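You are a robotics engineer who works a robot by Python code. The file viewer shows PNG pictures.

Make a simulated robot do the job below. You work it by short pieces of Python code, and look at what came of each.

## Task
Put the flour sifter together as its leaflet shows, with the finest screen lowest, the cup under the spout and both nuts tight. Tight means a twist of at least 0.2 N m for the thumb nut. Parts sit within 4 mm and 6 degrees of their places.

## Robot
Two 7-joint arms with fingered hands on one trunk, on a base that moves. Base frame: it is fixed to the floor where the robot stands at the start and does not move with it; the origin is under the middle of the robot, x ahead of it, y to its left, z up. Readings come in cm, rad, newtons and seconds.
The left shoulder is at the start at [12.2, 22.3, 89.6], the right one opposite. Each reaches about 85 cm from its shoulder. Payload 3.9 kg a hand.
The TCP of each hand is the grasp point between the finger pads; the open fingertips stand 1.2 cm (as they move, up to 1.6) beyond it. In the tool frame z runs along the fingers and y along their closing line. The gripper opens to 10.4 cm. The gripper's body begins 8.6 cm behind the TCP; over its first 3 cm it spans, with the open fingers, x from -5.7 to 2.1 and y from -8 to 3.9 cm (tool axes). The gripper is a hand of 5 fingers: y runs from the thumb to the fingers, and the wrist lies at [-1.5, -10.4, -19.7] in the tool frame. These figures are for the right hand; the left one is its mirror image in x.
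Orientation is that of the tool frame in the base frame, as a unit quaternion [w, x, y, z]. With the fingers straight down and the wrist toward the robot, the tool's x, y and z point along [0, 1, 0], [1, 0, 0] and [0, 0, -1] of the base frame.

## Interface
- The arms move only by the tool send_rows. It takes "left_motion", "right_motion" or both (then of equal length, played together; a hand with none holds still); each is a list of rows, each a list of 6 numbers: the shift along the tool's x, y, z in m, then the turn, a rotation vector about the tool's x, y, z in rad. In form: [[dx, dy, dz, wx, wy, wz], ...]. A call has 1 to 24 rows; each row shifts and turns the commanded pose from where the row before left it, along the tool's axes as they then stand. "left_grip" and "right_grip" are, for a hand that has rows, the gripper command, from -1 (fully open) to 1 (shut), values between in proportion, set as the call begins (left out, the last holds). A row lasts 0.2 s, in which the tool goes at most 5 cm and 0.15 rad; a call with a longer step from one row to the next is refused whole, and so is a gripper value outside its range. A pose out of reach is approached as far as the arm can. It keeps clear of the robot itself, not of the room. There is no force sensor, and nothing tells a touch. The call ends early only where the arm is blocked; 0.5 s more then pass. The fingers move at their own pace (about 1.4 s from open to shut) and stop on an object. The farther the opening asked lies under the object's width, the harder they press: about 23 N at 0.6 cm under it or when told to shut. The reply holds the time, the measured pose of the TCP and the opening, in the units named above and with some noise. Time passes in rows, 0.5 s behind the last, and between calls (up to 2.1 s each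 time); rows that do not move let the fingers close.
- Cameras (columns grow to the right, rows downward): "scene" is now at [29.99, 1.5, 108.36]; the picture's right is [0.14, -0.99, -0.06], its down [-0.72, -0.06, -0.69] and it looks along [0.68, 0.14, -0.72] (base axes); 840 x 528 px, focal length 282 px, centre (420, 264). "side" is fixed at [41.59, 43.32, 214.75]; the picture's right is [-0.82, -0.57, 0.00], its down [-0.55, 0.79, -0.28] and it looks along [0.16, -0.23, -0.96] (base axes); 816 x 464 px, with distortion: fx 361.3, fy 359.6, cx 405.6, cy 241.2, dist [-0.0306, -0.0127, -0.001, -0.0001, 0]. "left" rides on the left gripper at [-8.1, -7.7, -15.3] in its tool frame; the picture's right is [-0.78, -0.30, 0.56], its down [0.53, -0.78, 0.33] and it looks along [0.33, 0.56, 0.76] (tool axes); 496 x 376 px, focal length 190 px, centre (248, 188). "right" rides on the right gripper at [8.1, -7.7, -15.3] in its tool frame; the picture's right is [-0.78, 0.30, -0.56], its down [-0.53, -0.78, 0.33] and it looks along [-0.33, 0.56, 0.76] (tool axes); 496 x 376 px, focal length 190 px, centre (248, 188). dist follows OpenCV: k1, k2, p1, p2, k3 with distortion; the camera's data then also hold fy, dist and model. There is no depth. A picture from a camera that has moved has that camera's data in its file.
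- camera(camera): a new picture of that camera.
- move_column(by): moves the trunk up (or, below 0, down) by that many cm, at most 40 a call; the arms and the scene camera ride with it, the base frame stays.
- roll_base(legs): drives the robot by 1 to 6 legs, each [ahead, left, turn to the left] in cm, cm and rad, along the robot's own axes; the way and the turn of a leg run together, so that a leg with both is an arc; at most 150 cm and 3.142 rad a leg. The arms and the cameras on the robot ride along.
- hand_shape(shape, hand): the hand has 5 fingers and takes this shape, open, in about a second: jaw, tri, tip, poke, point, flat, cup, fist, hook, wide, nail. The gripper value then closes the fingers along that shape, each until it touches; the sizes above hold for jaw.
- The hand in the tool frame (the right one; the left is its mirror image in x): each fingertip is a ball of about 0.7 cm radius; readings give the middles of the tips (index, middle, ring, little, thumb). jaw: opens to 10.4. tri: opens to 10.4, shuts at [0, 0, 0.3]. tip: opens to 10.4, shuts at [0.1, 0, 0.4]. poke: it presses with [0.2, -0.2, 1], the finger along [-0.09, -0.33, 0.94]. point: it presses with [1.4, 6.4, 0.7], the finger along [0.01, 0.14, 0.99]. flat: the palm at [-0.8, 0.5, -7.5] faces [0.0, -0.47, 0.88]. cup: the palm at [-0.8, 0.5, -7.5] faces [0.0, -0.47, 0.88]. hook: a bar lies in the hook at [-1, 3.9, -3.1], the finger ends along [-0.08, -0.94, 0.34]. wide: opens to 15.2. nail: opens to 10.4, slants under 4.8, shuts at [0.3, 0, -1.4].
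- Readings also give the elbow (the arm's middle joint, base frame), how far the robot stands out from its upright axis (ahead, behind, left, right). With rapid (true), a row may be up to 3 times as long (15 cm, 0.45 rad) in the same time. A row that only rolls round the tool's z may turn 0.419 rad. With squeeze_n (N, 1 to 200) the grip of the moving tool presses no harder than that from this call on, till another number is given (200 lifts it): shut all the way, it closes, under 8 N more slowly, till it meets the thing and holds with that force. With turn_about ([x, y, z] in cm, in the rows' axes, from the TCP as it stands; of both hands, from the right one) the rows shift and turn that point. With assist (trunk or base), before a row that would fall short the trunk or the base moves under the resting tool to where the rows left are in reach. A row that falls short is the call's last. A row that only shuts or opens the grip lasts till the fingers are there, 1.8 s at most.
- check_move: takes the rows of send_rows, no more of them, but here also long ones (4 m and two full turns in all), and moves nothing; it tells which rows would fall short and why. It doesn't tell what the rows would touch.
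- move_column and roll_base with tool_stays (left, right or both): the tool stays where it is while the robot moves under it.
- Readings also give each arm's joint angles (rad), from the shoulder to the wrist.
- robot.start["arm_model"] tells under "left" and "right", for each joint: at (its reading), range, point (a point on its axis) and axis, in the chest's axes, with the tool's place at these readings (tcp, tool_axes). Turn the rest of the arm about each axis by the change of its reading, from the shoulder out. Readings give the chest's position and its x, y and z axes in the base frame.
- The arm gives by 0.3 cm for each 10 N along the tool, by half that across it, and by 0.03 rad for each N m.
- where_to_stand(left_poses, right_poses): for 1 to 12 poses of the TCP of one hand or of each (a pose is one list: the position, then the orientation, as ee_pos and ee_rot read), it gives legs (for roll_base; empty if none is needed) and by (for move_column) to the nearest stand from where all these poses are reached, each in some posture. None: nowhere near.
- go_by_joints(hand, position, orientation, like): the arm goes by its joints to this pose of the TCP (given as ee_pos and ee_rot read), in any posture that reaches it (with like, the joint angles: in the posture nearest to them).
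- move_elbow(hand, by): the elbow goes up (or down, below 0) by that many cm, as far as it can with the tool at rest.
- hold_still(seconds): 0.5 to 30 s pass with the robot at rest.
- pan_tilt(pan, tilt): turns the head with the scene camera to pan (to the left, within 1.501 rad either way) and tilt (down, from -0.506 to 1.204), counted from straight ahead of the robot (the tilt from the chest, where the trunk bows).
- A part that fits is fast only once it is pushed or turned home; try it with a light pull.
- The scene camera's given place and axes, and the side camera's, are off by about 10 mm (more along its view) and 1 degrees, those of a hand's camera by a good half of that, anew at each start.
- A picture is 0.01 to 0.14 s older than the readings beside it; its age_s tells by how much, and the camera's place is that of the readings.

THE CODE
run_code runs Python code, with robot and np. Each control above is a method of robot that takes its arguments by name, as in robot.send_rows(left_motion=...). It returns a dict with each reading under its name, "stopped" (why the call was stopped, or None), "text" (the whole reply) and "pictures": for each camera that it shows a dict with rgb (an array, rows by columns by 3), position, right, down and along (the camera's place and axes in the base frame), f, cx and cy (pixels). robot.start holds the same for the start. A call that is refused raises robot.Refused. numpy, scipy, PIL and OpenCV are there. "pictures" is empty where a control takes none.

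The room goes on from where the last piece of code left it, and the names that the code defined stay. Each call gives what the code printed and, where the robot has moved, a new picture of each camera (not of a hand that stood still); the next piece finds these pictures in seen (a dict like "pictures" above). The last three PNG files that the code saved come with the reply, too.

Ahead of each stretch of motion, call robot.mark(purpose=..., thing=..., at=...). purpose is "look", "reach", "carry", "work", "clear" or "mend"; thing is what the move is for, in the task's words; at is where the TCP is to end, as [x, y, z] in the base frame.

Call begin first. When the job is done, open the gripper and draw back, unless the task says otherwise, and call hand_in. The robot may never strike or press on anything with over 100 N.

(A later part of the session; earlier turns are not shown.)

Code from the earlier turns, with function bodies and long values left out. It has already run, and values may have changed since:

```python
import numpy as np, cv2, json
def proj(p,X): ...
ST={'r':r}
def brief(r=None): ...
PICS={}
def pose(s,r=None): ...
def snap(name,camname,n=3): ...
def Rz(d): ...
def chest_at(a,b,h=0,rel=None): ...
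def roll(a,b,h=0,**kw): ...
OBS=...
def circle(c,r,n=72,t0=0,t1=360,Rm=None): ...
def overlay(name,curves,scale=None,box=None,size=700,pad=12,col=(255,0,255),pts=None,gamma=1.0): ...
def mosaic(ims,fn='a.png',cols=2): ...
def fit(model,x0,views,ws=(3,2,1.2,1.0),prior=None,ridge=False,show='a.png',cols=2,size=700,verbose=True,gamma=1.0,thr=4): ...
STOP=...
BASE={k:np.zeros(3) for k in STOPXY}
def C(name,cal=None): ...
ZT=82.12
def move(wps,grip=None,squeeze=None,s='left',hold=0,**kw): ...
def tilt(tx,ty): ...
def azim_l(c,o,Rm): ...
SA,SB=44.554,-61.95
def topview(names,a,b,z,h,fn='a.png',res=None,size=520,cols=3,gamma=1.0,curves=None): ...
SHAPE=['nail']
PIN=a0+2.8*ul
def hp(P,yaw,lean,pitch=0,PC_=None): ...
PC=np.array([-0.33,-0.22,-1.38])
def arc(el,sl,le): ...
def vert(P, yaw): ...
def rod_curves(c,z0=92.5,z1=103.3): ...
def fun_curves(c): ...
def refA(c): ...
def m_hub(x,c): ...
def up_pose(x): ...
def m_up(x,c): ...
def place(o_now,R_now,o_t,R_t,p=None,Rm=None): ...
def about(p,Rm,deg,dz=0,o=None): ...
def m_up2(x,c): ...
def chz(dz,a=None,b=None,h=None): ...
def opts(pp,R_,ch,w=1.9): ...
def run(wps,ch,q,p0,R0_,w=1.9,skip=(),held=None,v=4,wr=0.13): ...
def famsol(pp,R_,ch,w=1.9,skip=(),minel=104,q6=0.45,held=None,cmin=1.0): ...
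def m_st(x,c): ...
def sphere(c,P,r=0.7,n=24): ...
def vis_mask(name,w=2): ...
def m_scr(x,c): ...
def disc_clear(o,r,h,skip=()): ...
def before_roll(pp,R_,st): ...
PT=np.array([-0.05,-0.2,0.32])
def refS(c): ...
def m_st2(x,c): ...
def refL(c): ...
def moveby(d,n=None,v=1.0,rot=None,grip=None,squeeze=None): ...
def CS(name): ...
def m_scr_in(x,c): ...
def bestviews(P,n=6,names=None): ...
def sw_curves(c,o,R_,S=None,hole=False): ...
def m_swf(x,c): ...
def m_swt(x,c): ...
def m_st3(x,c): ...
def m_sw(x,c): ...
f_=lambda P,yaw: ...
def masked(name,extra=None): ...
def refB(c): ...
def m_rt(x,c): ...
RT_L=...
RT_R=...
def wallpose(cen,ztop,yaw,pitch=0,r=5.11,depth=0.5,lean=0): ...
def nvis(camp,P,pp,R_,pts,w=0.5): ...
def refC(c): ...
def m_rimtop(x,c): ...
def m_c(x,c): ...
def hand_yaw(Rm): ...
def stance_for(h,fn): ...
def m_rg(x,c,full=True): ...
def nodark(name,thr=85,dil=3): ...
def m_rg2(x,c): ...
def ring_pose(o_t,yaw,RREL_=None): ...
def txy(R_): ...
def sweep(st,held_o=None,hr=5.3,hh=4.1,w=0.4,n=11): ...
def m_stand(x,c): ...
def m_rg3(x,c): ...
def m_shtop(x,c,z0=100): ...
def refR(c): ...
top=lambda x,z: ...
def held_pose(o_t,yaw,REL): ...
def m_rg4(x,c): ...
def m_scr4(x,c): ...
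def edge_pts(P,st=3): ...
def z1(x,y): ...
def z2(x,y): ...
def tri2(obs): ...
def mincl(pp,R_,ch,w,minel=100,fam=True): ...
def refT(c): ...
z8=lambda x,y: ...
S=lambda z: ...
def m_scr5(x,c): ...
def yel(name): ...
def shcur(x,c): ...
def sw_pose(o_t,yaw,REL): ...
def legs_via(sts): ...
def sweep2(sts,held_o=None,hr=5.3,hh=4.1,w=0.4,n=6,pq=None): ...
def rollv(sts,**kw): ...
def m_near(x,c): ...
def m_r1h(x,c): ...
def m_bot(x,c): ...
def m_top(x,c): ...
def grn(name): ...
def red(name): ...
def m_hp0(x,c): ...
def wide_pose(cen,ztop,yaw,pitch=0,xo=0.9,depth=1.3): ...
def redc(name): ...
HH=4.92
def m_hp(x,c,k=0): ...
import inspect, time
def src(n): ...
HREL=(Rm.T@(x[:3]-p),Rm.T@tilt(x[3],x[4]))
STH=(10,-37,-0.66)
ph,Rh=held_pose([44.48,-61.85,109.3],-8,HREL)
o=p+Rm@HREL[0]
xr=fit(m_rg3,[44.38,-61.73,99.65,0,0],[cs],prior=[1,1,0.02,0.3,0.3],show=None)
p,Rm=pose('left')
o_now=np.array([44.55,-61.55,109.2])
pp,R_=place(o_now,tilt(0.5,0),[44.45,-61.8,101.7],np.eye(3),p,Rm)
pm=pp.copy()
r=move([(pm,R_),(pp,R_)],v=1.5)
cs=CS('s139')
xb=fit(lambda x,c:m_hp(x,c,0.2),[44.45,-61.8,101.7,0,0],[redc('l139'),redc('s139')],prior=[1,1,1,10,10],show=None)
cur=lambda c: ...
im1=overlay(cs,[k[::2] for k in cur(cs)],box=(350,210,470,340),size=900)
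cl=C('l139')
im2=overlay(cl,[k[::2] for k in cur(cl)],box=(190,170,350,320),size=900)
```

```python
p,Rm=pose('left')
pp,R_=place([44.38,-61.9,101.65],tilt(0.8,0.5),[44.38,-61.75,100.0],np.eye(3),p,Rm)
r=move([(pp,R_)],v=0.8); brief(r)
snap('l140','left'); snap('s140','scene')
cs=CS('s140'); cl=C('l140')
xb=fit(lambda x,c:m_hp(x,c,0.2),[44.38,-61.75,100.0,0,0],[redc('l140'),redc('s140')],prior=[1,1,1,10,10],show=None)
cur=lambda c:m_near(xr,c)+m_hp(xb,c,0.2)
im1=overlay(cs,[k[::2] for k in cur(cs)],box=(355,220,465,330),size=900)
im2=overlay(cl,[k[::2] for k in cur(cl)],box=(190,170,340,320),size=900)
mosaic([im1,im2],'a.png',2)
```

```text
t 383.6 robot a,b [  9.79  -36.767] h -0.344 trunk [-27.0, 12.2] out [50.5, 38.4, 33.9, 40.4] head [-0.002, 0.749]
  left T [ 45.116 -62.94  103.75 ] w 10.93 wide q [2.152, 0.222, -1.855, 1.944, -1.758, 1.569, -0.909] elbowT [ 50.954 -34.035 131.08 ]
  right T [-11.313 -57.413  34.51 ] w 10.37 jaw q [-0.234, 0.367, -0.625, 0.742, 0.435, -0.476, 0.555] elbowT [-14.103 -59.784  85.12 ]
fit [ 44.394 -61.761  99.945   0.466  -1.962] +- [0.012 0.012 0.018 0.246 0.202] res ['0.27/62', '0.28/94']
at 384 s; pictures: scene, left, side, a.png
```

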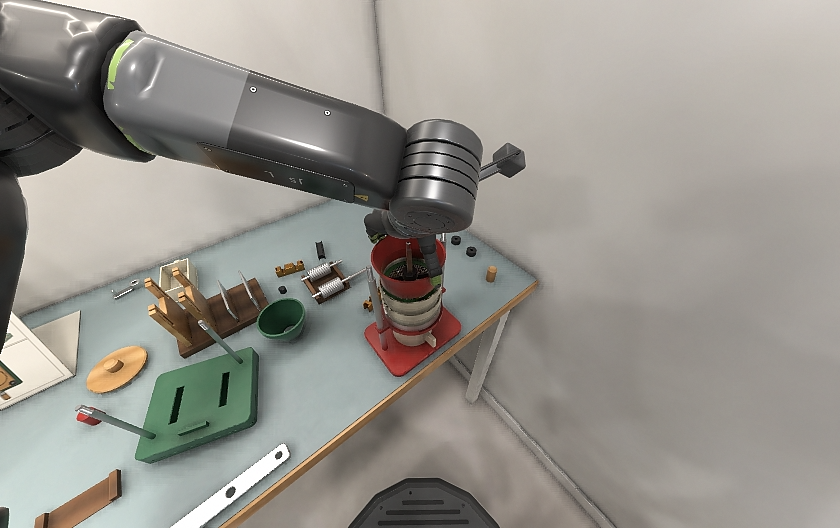

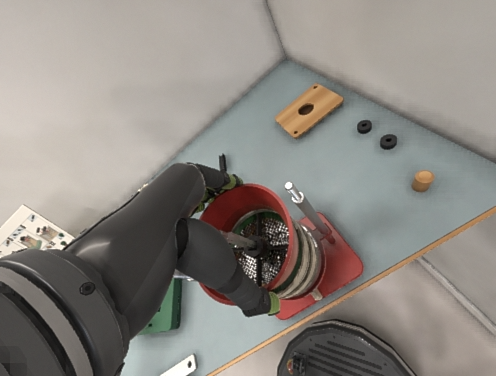

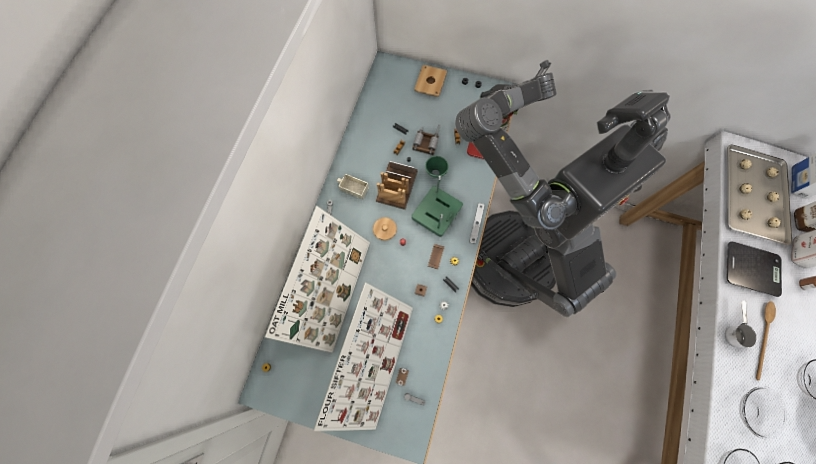

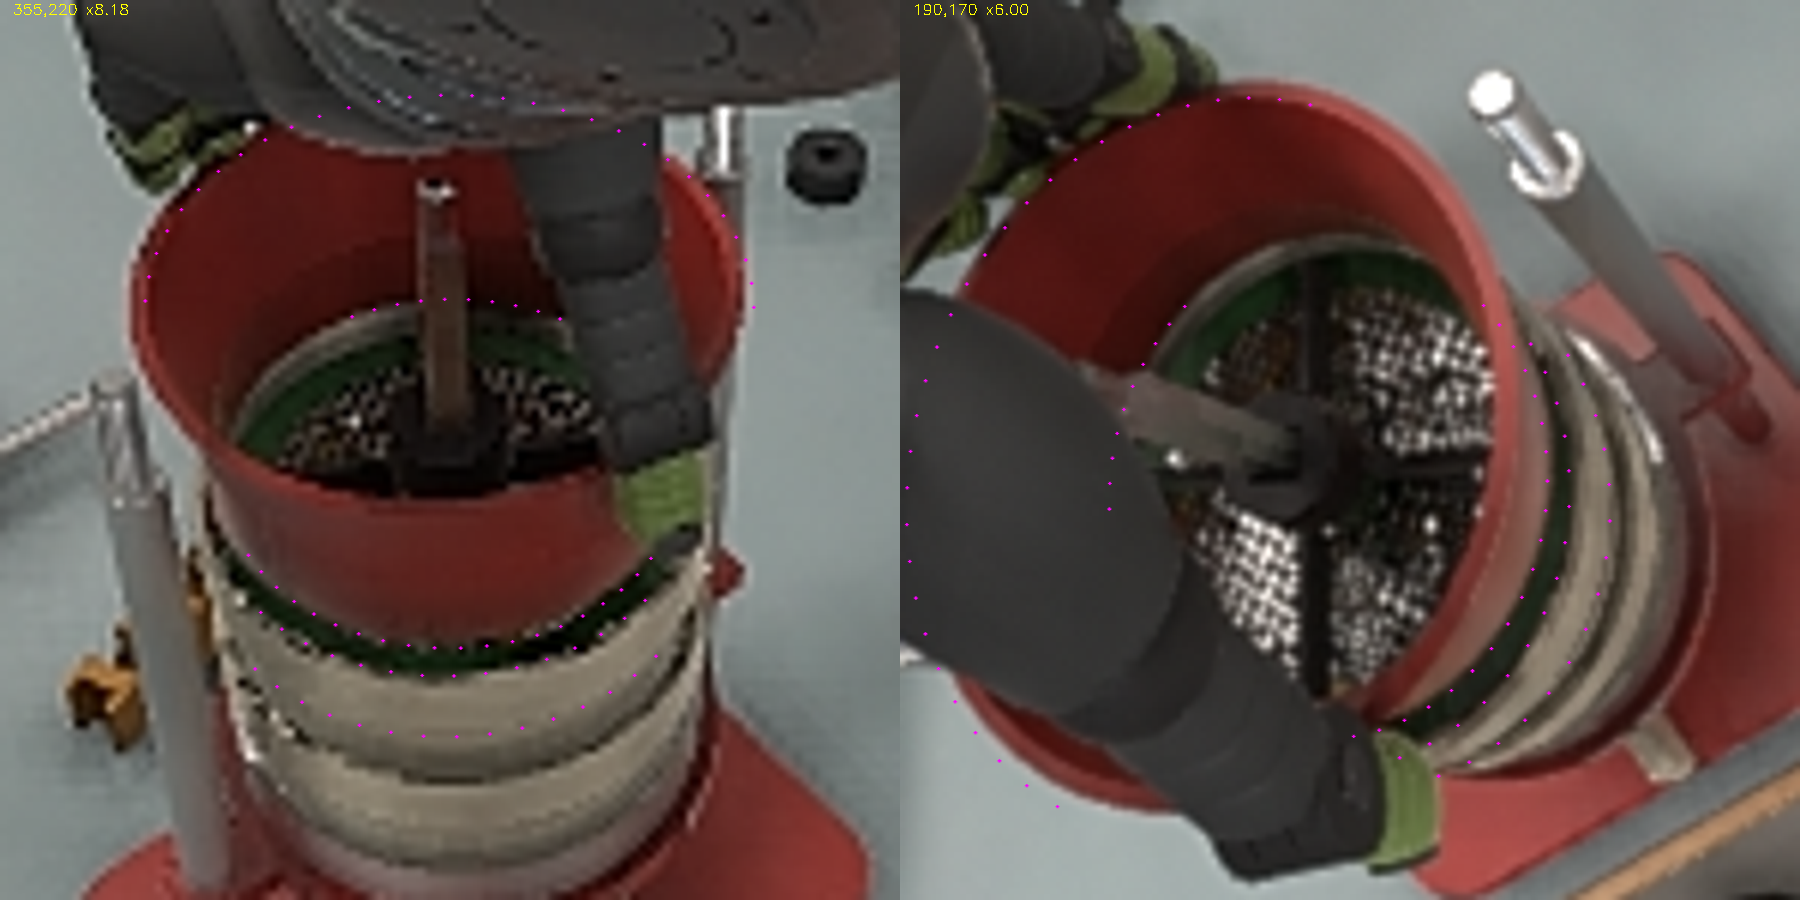

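```python
p,Rm=pose('left')
r=move([(p+[0.0,-0.03,-1.12],Rm)],v=0.4,hold=1); brief(r)
snap('l141','left'); snap('s141','scene')
cs=CS('s141'); cl=C('l141')
def m_hptop(x,c,k=0.1):
    o=x[:3]; R_=tilt(x[3],x[4]); az=azim_l(c,o,R_); z=R_[:,2]
    return [circle(o+HH*z,5.88-k,60,az+70,az+290,R_)]
p2,Rm2=pose('left'); print(p2-p, txy(Rm2@Rm.T))
xb=[44.38,-61.75,98.82,0,0]
cur=lambda c:m_near(xr,c)+[circle(np.r_[xb[:2],xb[2]+HH],5.8,72)]
im1=overlay(cs,[k[::2] for k in cur(cs)],box=(355,220,465,330),size=900)
im2=overlay(cl,[k[::2] for k in cur(cl)],box=(190,170,340,320),size=900)
mosaic([im1,im2],'a.png',2)
```

```text
t 384.8 robot a,b [  9.79  -36.767] h -0.344 trunk [-27.0, 12.2] out [50.3, 38.4, 33.8, 40.4] head [-0.002, 0.749]
  left T [ 44.901 -62.889 102.8  ] w 10.84 wide q [2.135, 0.216, -1.868, 1.951, -1.775, 1.562, -0.89] elbowT [ 51.21  -34.279 130.74 ]
  right T [-11.357 -57.42   34.5  ] w 10.37 jaw q [-0.232, 0.367, -0.625, 0.74, 0.435, -0.476, 0.555] elbowT [-14.103 -59.784  85.12 ]
[-0.215  0.05  -0.95 ] [np.float64(-0.22117614978061098), np.float64(0.1297714849712654)]
at 385 s; pictures: scene, left, side, a.png
```

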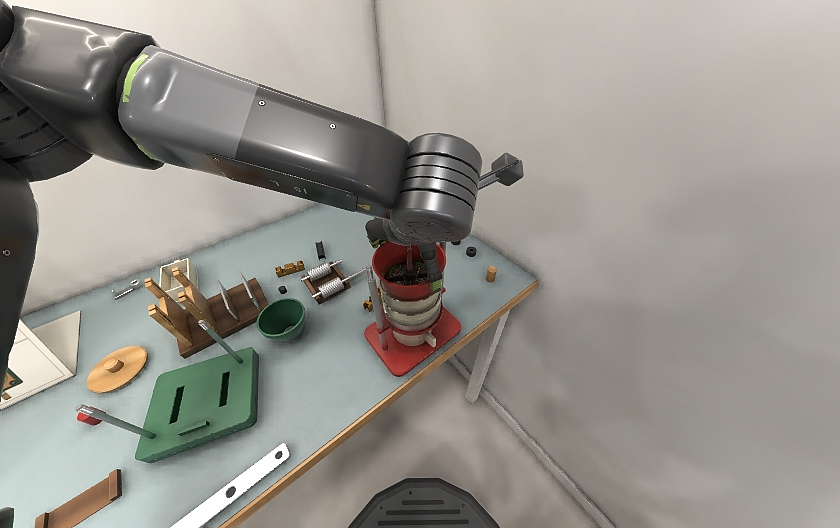

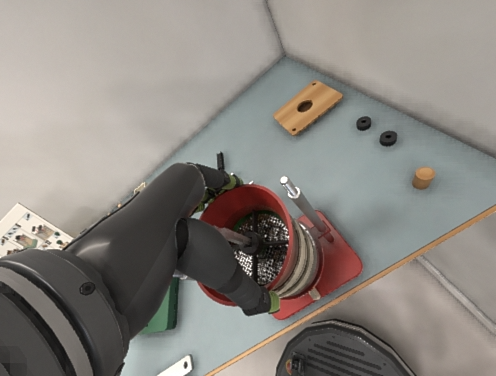

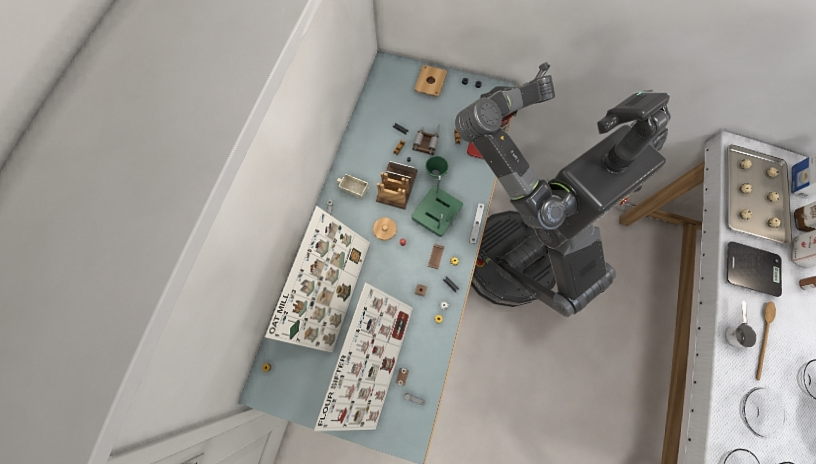

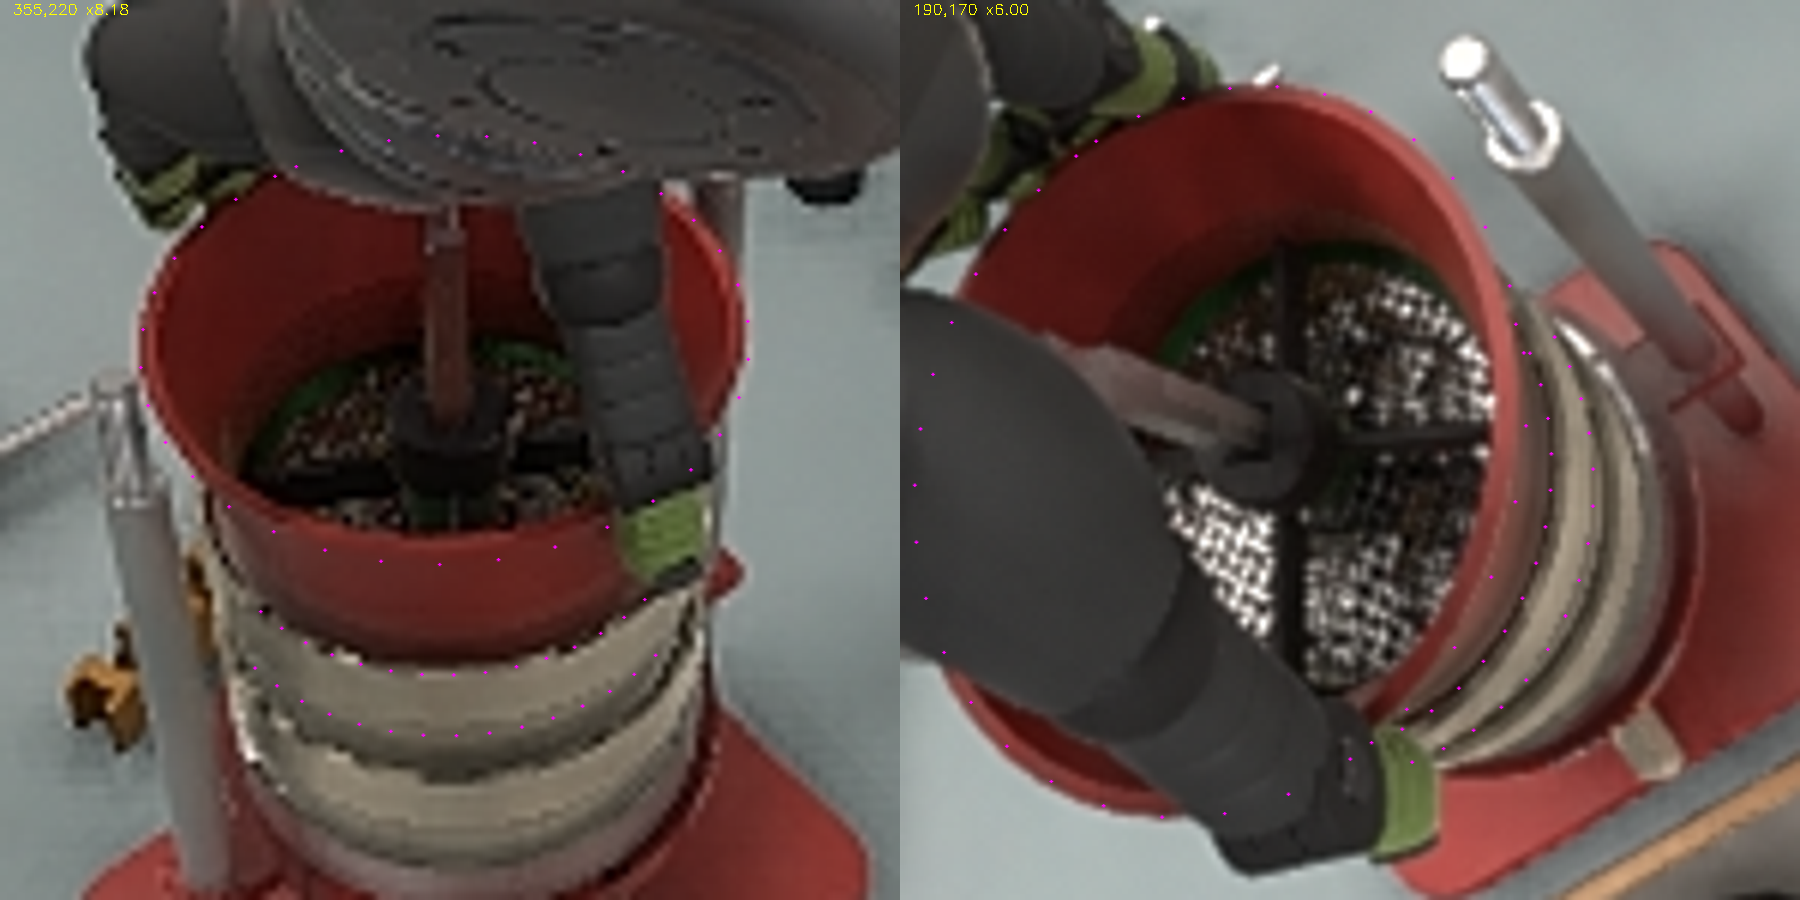

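```python
def m_rim(x,c):
    o=x[:3]; R_=tilt(x[3],x[4]); az=azim_l(c,o,R_); z=R_[:,2]
    return [circle(o,x[5],60,az+75,az+285,R_),circle(o,x[5]-x[6],40,az-50,az+50,R_)]
nodark('s141',thr=0); PICS['s141'].pop('mask')
for nm in ['s138','s139','s140','s141']:
    c=CS(nm); 
    z0={'s138':114.1,'s139':106.6,'s140':104.9,'s141':103.9}[nm]
    xx=fit(m_rim,[44.4,-61.7,z0,0,0,5.8,0.33],[c],prior=[1,1,1,.5,.5,0.01,0.01],show='a.png' if nm=='s141' else None)
```

```text
fit [ 44.934 -61.773 113.813   0.871  -0.383   5.8     0.329] +- [0.064 0.044 0.049 0.141 0.124 0.01  0.01 ] res ['0.13/91']
fit [ 44.758 -62.131 106.216   0.336   0.24    5.799   0.331] +- [0.068 0.047 0.072 0.217 0.189 0.01  0.01 ] res ['0.18/88']
fit [ 44.693 -61.839 104.755  -0.044   0.066   5.8     0.33 ] +- [0.068 0.047 0.076 0.201 0.196 0.01  0.01 ] res ['0.13/89']
fit [ 44.662 -61.903 103.743  -0.135   0.089   5.8     0.331] +- [0.068 0.047 0.078 0.218 0.21  0.01  0.01 ] res ['0.16/89']
at 385 s; pictures: a.png
```

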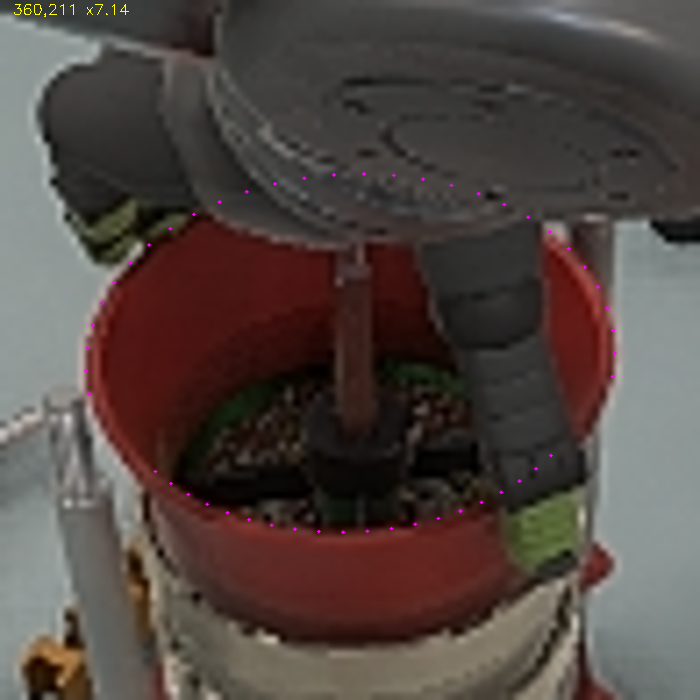

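```python
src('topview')
names=[k for k in PICS if PICS[k]['cam'] in ('scene','left')]
P=np.array([40,-25.15,ZT]); L=[]
for k in names:
    c=C(k); d=(P-c['position'])@c['along']
    if d<3: continue
    u=proj(c,np.array([P+[0,8,0],P-[0,8,0]])); H_,W_=c['rgb'].shape[:2]
    if (u>5).all() and (u[:,0]<W_-5).all() and (u[:,1]<H_-5).all():
        v=(c['position']-P); L.append((round(np.linalg.norm(u[0]-u[1])/16,1),k,round(v[2]/np.linalg.norm(v),2)))
L.sort(reverse=True); print(L[:30])
```

```text
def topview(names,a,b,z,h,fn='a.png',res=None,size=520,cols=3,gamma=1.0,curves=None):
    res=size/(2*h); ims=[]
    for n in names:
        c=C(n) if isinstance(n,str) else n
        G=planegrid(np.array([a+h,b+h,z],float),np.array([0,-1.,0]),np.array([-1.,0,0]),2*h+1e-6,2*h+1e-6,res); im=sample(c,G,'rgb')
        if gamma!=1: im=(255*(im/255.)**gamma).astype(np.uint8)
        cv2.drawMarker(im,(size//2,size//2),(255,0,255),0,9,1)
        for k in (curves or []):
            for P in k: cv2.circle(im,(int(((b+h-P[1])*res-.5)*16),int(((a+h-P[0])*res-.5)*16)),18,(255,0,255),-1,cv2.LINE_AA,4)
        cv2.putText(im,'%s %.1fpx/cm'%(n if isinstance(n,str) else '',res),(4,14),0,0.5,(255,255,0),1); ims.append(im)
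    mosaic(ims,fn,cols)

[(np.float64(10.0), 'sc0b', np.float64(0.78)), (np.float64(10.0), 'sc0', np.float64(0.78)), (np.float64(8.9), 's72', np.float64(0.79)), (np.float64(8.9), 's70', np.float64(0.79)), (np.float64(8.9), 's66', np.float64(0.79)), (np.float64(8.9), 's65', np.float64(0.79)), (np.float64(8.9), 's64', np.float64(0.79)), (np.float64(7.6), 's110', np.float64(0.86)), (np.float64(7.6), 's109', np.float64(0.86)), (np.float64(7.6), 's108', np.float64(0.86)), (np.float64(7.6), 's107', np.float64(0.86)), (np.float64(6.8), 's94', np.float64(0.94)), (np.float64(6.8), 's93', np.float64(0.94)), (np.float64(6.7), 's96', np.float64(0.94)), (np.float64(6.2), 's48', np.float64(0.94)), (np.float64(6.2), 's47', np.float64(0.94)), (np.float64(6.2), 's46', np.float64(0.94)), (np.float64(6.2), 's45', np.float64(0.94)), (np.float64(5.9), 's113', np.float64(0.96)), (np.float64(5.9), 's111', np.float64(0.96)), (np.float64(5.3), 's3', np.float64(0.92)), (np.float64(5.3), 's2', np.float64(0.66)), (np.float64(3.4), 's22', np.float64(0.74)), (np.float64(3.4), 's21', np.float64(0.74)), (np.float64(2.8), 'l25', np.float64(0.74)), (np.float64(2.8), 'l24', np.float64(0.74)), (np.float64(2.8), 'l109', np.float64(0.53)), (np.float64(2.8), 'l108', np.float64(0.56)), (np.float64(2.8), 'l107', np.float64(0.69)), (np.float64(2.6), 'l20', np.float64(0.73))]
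at 385 s; pictures: none, as the robot has not moved
```

```python
topview([CS(k) for k in ['sc0','s72','s110','s94','s48','s141']],40,-25.2,ZT+0.4,9.5,size=620)
```

```text
at 385 s; pictures: a.png
```

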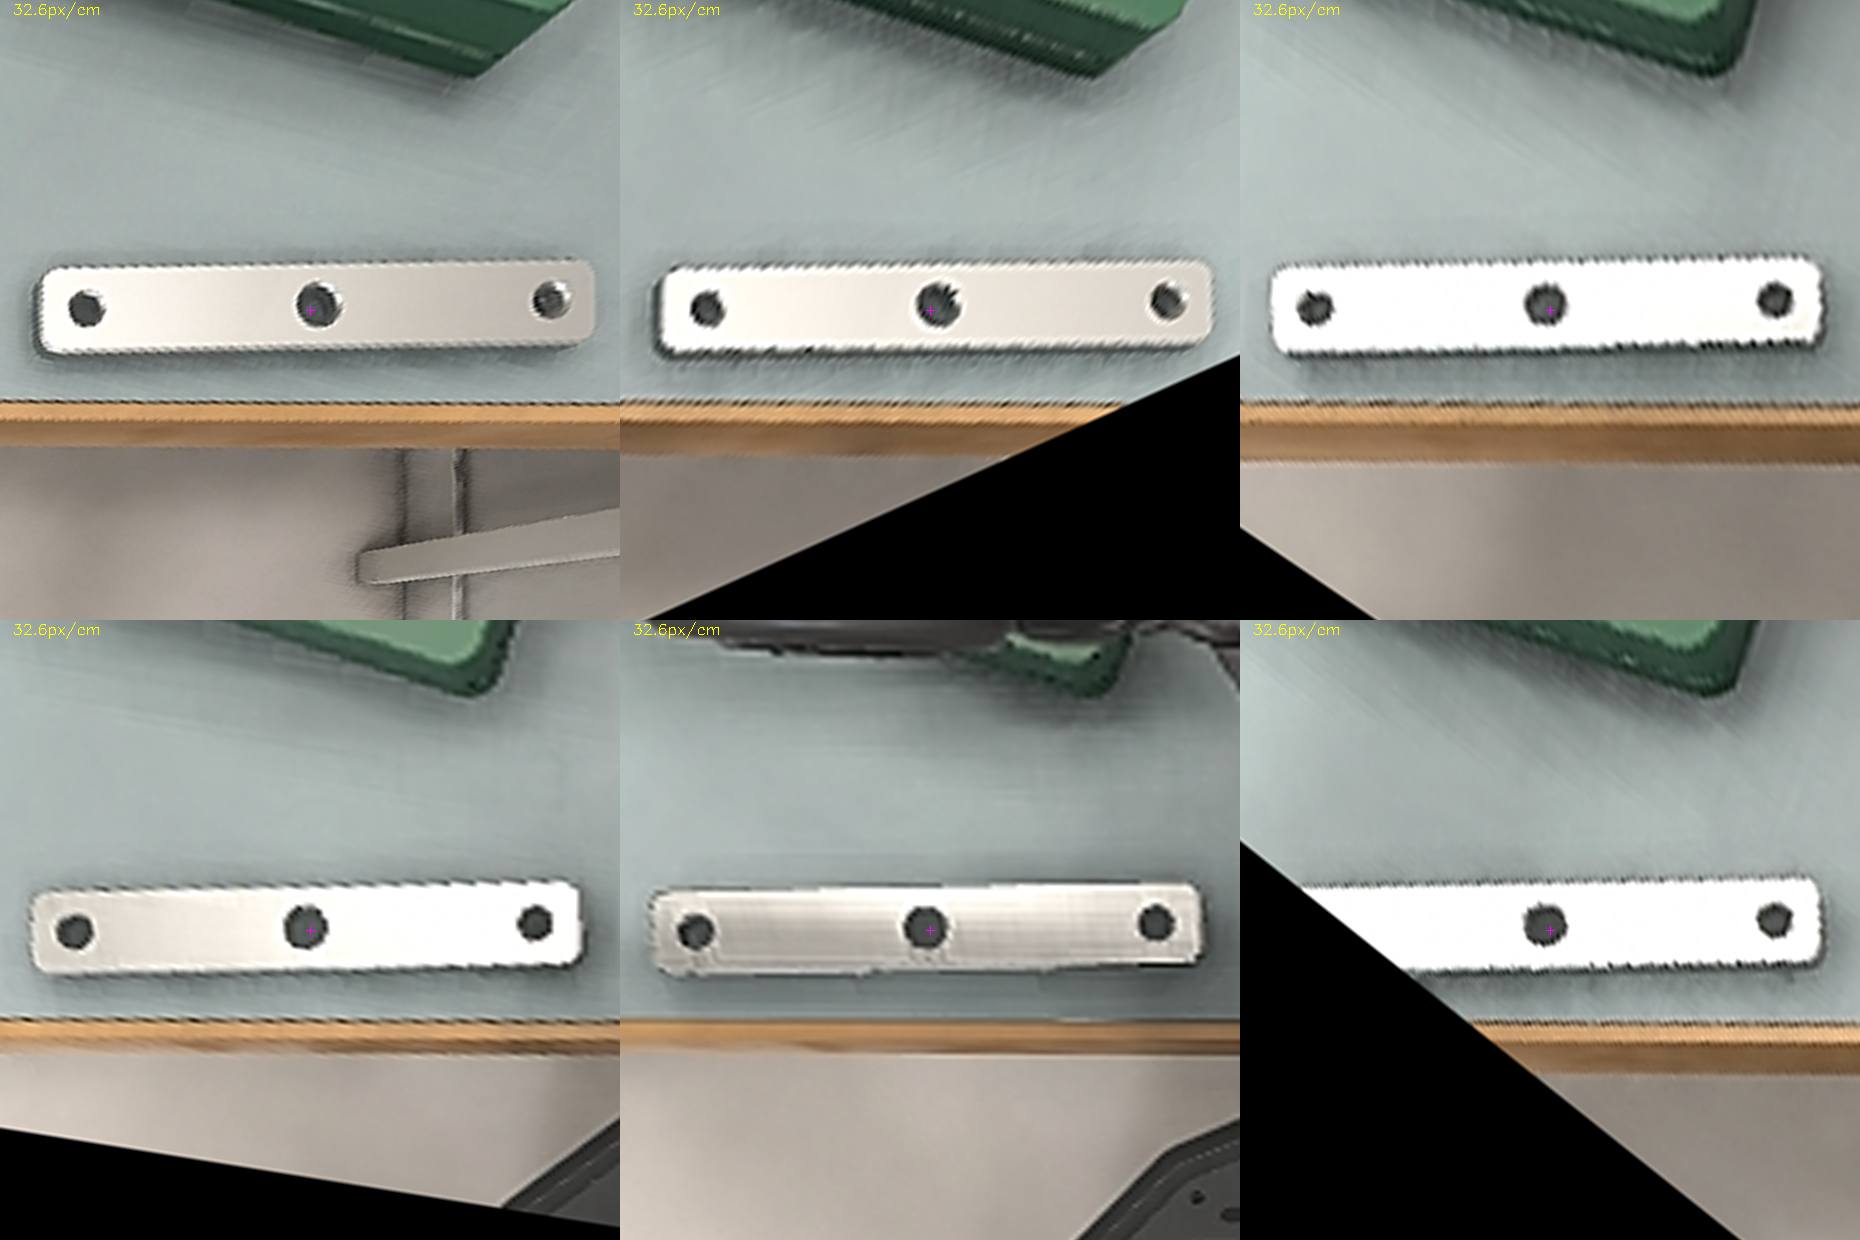

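```python
def line(A,B,n): return np.linspace(A,B,n)
def br_curves(o,R_,hl=8.4,hw=1.3,re=0.58,rm=0.72,d=7.0,holes=True):
    X,Y=R_[:,0],R_[:,1]
    out=[line(o+hw*X-(hl-.6)*Y,o+hw*X+(hl-.6)*Y,40),line(o-hw*X-(hl-.6)*Y,o-hw*X+(hl-.6)*Y,40),line(o+hl*Y-.7*X,o+hl*Y+.7*X,8),line(o-hl*Y-.7*X,o-hl*Y+.7*X,8)]
    if holes: out+=[circle(o+d*Y,re,20,Rm=R_),circle(o-d*Y,re,20,Rm=R_),circle(o,rm,20,Rm=R_)]
    return out
def m_br0(x,c): return br_curves(x[:3],Rz(x[3]),x[4],x[5],x[6],x[7],x[8])
xbr=fit(m_br0,[40.1,-25.2,ZT+0.6,1.1,8.4,1.3,0.58,0.72,7.0],[CS(k) for k in ['sc0','s72','s110','s94']],prior=[1,1,1,3,.5,.3,.2,.2,.3],size=800)
```

```text
fit [ 39.963 -25.189  82.91    0.975   8.326   1.243   0.534   0.657   7.   ] +- [0.004 0.004 0.007 0.029 0.007 0.003 0.004 0.006 0.006] res ['0.24/156', '0.18/156', '0.15/156', '0.13/156']
at 385 s; pictures: a.png
```

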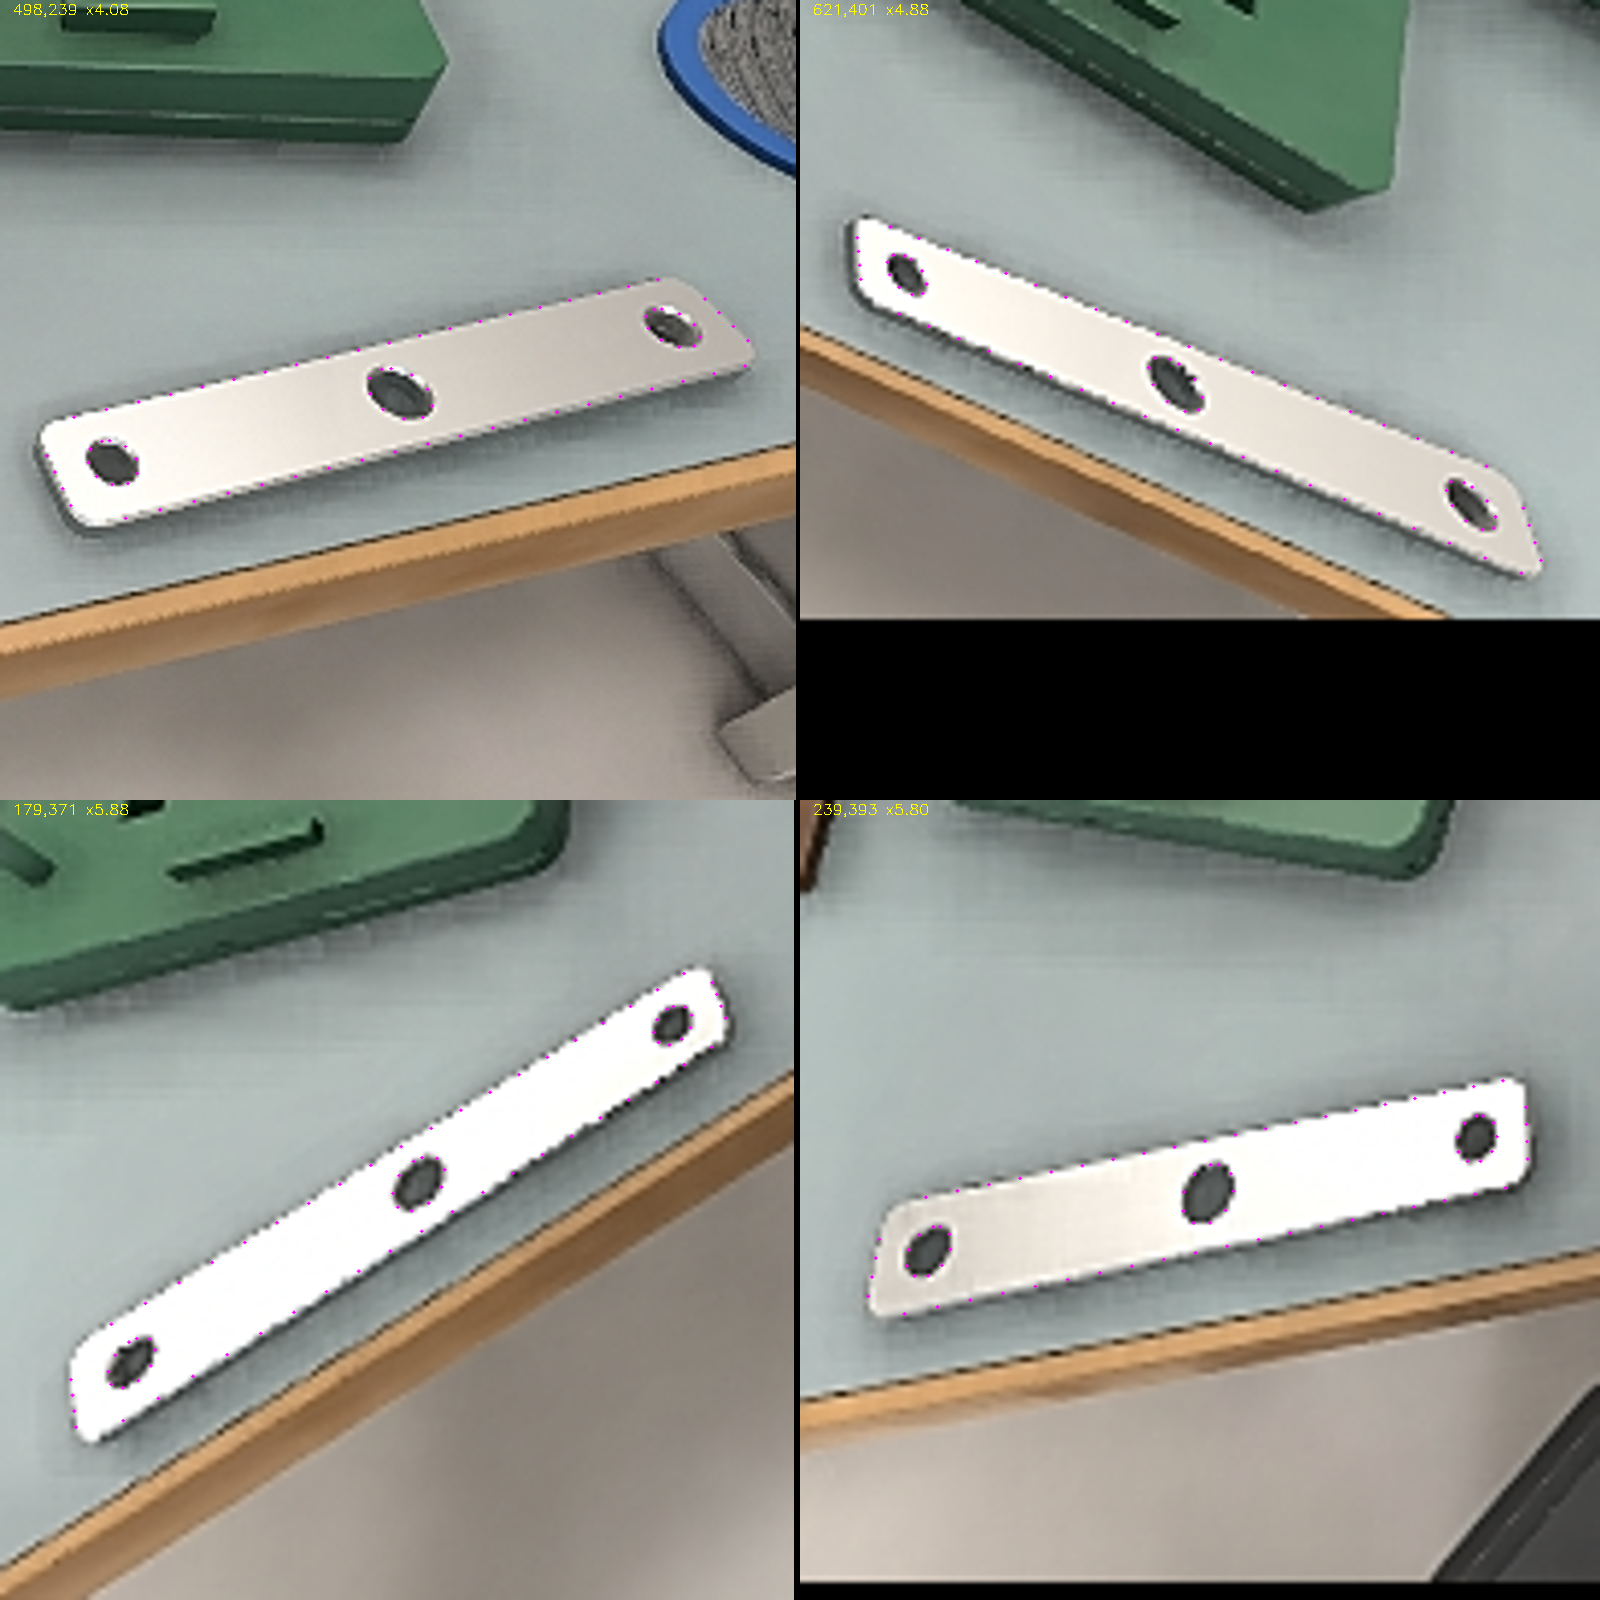

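```python
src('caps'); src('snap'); print(PT,PC,PIN)
print(PICS['l60'].keys())
ks=[k for k in PICS if PICS[k]['cam']=='left'][20:100:2]
ims=[]
for k in ks:
    im=PICS[k]['rgb'][140:340,140:340].copy(); cv2.putText(im,k,(4,14),0,0.5,(255,255,0),1); ims.append(im)
mosaic(ims,'a.png',8)
print(ST['r']['text'])
```

```text
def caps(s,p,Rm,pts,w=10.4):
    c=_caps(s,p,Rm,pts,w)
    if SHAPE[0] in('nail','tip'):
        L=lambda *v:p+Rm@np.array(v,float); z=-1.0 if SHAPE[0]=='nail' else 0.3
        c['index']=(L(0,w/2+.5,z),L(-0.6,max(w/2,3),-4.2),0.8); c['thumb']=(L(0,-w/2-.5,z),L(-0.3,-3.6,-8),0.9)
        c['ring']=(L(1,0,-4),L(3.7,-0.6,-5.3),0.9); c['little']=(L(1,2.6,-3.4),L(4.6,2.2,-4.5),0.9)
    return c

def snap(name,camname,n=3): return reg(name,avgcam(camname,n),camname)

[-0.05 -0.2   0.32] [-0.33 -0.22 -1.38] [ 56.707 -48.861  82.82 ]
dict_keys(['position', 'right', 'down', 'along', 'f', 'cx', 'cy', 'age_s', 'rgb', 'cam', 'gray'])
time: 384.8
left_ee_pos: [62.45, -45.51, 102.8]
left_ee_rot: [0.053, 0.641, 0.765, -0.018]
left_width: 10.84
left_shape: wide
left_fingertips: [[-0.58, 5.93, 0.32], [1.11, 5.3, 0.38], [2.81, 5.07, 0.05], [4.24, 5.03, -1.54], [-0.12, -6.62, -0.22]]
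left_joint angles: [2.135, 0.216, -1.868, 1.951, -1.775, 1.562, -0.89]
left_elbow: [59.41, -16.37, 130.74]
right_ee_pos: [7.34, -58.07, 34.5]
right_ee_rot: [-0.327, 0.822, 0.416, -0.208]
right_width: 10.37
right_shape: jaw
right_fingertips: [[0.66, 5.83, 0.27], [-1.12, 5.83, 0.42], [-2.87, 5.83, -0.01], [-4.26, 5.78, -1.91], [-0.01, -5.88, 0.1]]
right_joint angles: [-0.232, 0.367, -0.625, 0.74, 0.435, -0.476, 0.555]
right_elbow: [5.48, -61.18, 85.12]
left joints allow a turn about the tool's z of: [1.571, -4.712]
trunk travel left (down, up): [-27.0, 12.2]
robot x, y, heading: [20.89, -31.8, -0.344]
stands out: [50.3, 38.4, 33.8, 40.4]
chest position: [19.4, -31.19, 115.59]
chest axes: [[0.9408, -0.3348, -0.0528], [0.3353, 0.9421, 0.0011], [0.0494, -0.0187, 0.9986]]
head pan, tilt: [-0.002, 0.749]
at 385 s; pictures: a.png
```

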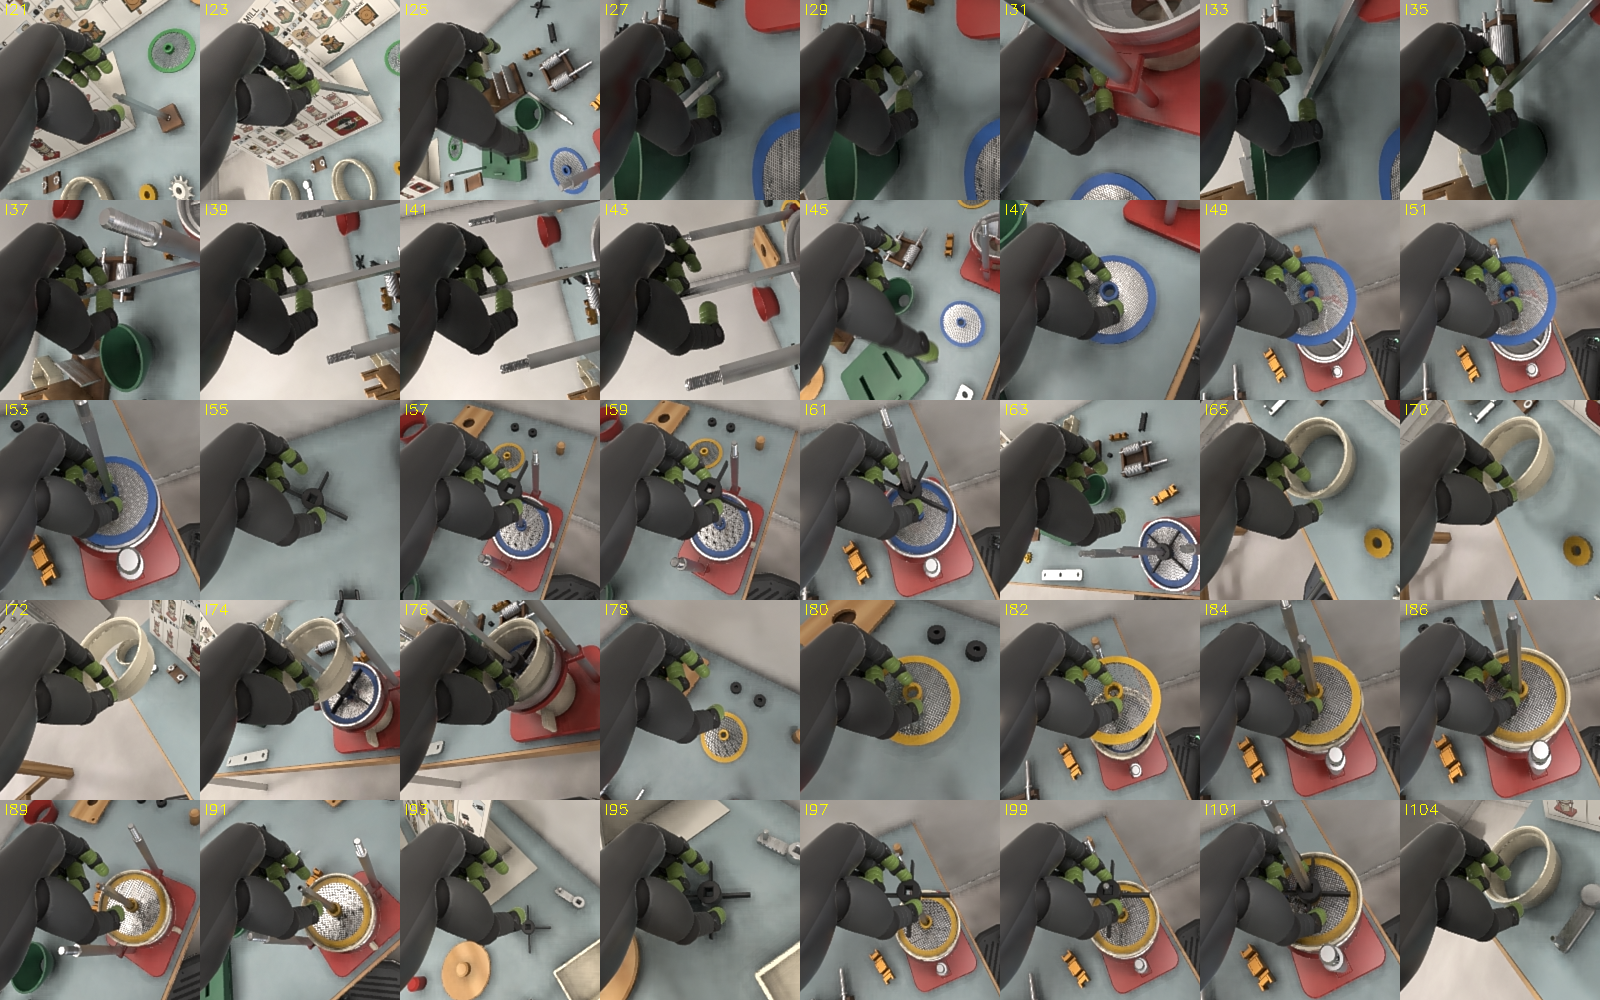

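```python
SHAPE[0]='tip'
OBS['hopper']=(np.vstack([circle([44.45,-61.8,103.7],5.7,40),circle([44.45,-61.8,101.5],5.0,30)]),0.2)
BR=xbr[:3].copy(); BRY=xbr[3]
pg,Rg=hp([BR[0],BR[1],ZT+0.7],BRY,0,0,np.array([0,0,0.35]))
pt,Rt=hp([SA,SB,104.7],0,0,0,np.array([0,0,0.35]))
res=[]
t0=time.time()
for dz in (0,10):
  for a in (-2,4,10):
    for b in (-47,-37,-27,-17,-7):
        for h in (0,-0.33,-0.66,-1.0):
            ch=chest_at(a,b,h); ch=(ch[0]+[0,0,dz],ch[1])
            s1=mincl(pg,Rg,ch,3.5,95)
            if s1 is None: continue
            s2=mincl(pt,Rt,ch,3.5,100)
            res.append((min(s1[1],s2[1] if s2 else 0),(a,b,h,dz),s1,s2))
res.sort(key=lambda r:-r[0]); print(time.time()-t0)
for r_ in res[:14]: print(r_)
```

```text
4.459672927856445
(0.29, (-2, -47, 0, 0), (3.89, 0.3, [1.65, 1.0, -2.07, 2.21, -2.57, 1.09, -1.55], [19.0, 2.0, 115.0], '5.1 index-gbase'), (1.54, 0.29, [1.92, -0.12, -1.6, 1.42, -1.91, 1.53, -1.59], [31.0, -30.0, 125.0], '0.7 ring-shaft'))
(0.23, (-2, -17, -1.0, 10), (3.68, 0.23, [1.45, 0.92, -2.34, 2.26, -2.63, 1.58, -0.42], [50.0, -10.0, 120.0], '5.1 index-gbase'), (2.15, 0.49, [1.83, 0.19, -2.0, 1.08, -1.83, 1.52, -1.25], [39.0, -31.0, 131.0], '0.7 ring-shaft'))
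(0.19, (4, -17, -1.0, 10), (3.57, 0.19, [1.3, 0.78, -2.24, 2.32, -2.6, 1.77, -0.28], [55.0, -14.0, 116.0], '5.1 index-gbase'), (2.12, 0.48, [1.9, 0.1, -2.09, 1.17, -1.7, 1.52, -1.11], [42.0, -33.0, 133.0], '0.7 ring-shaft'))
(0.17, (10, -17, -1.0, 10), (3.51, 0.17, [1.38, 0.44, -2.39, 2.34, -2.4, 1.79, 0.07], [56.0, -24.0, 117.0], '5.1 index-gbase'), (1.9, 0.41, [1.92, 0.01, -2.08, 1.22, -1.65, 1.56, -0.99], [46.0, -34.0, 134.0], '0.7 ring-shaft'))
(0.11, (-2, -37, -0.33, 0), (3.33, 0.11, [0.79, 1.09, -1.19, 2.4, -2.73, 1.59, -1.57], [28.0, 6.0, 103.0], '5.1 index-gbase'), (1.72, 0.34, [1.93, -0.06, -1.66, 1.31, -1.89, 1.61, -1.47], [35.0, -30.0, 125.0], '0.7 ring-shaft'))
(0.11, (4, -47, 0, 0), (3.32, 0.11, [1.64, 1.07, -2.14, 2.4, -2.69, 1.19, -1.45], [23.0, 3.0, 115.0], '5.1 index-gbase'), (1.54, 0.29, [1.95, -0.11, -1.57, 1.61, -1.89, 1.62, -1.42], [37.0, -30.0, 126.0], '0.7 ring-shaft'))
(0.11, (-2, -27, -0.66, 10), (3.32, 0.11, [1.51, 0.83, -2.41, 2.26, -2.76, 1.47, -0.6], [46.0, -6.0, 121.0], '5.1 index-gbase'), (2.01, 0.44, [1.78, 0.04, -1.84, 1.21, -1.95, 1.55, -1.28], [39.0, -31.0, 130.0], '0.7 ring-shaft'))
(0.11, (4, -27, -0.66, 10), (3.33, 0.11, [1.43, 0.68, -2.44, 2.35, -2.75, 1.65, -0.41], [52.0, -11.0, 119.0], '5.1 index-gbase'), (1.83, 0.38, [1.82, -0.02, -1.86, 1.33, -1.89, 1.6, -1.13], [43.0, -32.0, 131.0], '0.7 ring-shaft'))
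(0.11, (10, -27, -0.66, 10), (3.32, 0.11, [1.27, 0.54, -2.38, 2.41, -2.74, 1.87, -0.29], [56.0, -14.0, 114.0], '5.1 index-gbase'), (1.58, 0.3, [1.8, -0.09, -1.8, 1.41, -1.9, 1.71, -1.01], [48.0, -34.0, 131.0], '0.7 ring-shaft'))
(0, (-2, -37, 0, 0), (4.06, 0.35, [1.73, 0.6, -2.16, 2.16, -2.5, 1.21, -1.24], [28.0, 3.0, 117.0], '5.1 index-gbase'), None)
(0, (-2, -27, 0, 0), (4.42, 0.47, [1.67, 0.3, -2.04, 2.0, -2.39, 1.33, -1.17], [32.0, 3.0, 116.0], '5.1 index-gbase'), None)
(0, (-2, -27, -0.33, 0), (3.79, 0.26, [1.8, 0.57, -2.25, 2.25, -2.41, 1.39, -0.88], [39.0, -0.0, 119.0], '5.1 index-gbase'), None)
(0, (-2, -17, 0, 0), (4.36, 0.45, [1.49, 0.05, -1.84, 1.76, -2.39, 1.48, -1.27], [33.0, 5.0, 111.0], '5.1 index-gbase'), None)
(0, (-2, -17, -0.33, 0), (4.5, 0.51, [1.68, 0.31, -2.05, 2.0, -2.29, 1.48, -0.93], [40.0, 1.0, 116.0], '5.1 index-gbase'), None)
at 385 s; pictures: none, as the robot has not moved
```

```python
res=[]
for a in (-2,1,4,7):
    for b in (-37,-32,-27,-22,-17):
        for h in (0.3,0.15,0,-0.15,-0.33,-0.5):
            ch=chest_at(a,b,h)
            s1=mincl(pg,Rg,ch,3.5,100)
            if s1 is None: continue
            res.append((np.hypot(a-10,b+37)+25*abs(h+0.66),(a,b,h),s1))
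res=[r_ for r_ in res if r_[2][1]>0.3]; res.sort(key=lambda r:r[0])
for r_ in res[:14]: print(round(r_[0]),r_[1:])
```

```text
26 ((1, -22, -0.33), (3.92, 0.31, [1.48, 0.5, -1.89, 2.2, -2.46, 1.69, -1.0], [42.0, 2.0, 110.0], '5.1 index-gbase'))
26 ((-2, -32, -0.15), (3.92, 0.31, [1.72, 0.6, -2.15, 2.21, -2.48, 1.34, -1.1], [34.0, 3.0, 117.0], '5.1 index-gbase'))
26 ((1, -17, -0.5), (3.98, 0.33, [1.71, 0.41, -2.13, 2.19, -2.27, 1.58, -0.71], [46.0, -3.0, 117.0], '5.1 index-gbase'))
26 ((1, -27, -0.15), (3.94, 0.31, [1.48, 0.5, -1.89, 2.2, -2.51, 1.59, -1.15], [37.0, 4.0, 110.0], '5.1 index-gbase'))
27 ((1, -32, 0), (3.97, 0.32, [1.72, 0.43, -2.14, 2.19, -2.46, 1.33, -1.1], [34.0, 3.0, 117.0], '5.1 index-gbase'))
27 ((-2, -17, -0.5), (4.16, 0.39, [1.6, 0.53, -1.99, 2.13, -2.35, 1.61, -0.89], [43.0, 1.0, 114.0], '5.1 index-gbase'))
27 ((-2, -22, -0.33), (4.14, 0.38, [1.59, 0.51, -1.98, 2.13, -2.41, 1.55, -1.01], [40.0, 3.0, 113.0], '5.1 index-gbase'))
28 ((4, -32, 0.15), (4.01, 0.34, [1.72, 0.27, -2.13, 2.18, -2.46, 1.31, -1.1], [33.0, 2.0, 117.0], '5.1 index-gbase'))
28 ((4, -27, 0), (4.01, 0.34, [1.7, 0.24, -2.11, 2.18, -2.4, 1.43, -0.97], [38.0, 2.0, 117.0], '5.1 index-gbase'))
28 ((-2, -27, -0.15), (4.19, 0.4, [1.58, 0.49, -1.97, 2.12, -2.45, 1.46, -1.16], [35.0, 4.0, 113.0], '5.1 index-gbase'))
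28 ((7, -17, -0.33), (4.02, 0.34, [1.85, 0.04, -2.22, 2.17, -2.14, 1.46, -0.52], [47.0, -7.0, 122.0], '5.1 index-gbase'))
28 ((-2, -37, 0), (4.06, 0.35, [1.73, 0.6, -2.16, 2.16, -2.5, 1.21, -1.24], [28.0, 3.0, 117.0], '5.1 index-gbase'))
29 ((4, -22, -0.15), (4.09, 0.36, [1.62, 0.24, -2.02, 2.15, -2.37, 1.57, -0.91], [42.0, 1.0, 114.0], '5.1 index-gbase'))
29 ((4, -17, -0.33), (4.17, 0.39, [1.69, 0.21, -2.08, 2.12, -2.25, 1.57, -0.74], [46.0, -2.0, 117.0], '5.1 index-gbase'))
at 385 s; pictures: none, as the robot has not moved
```

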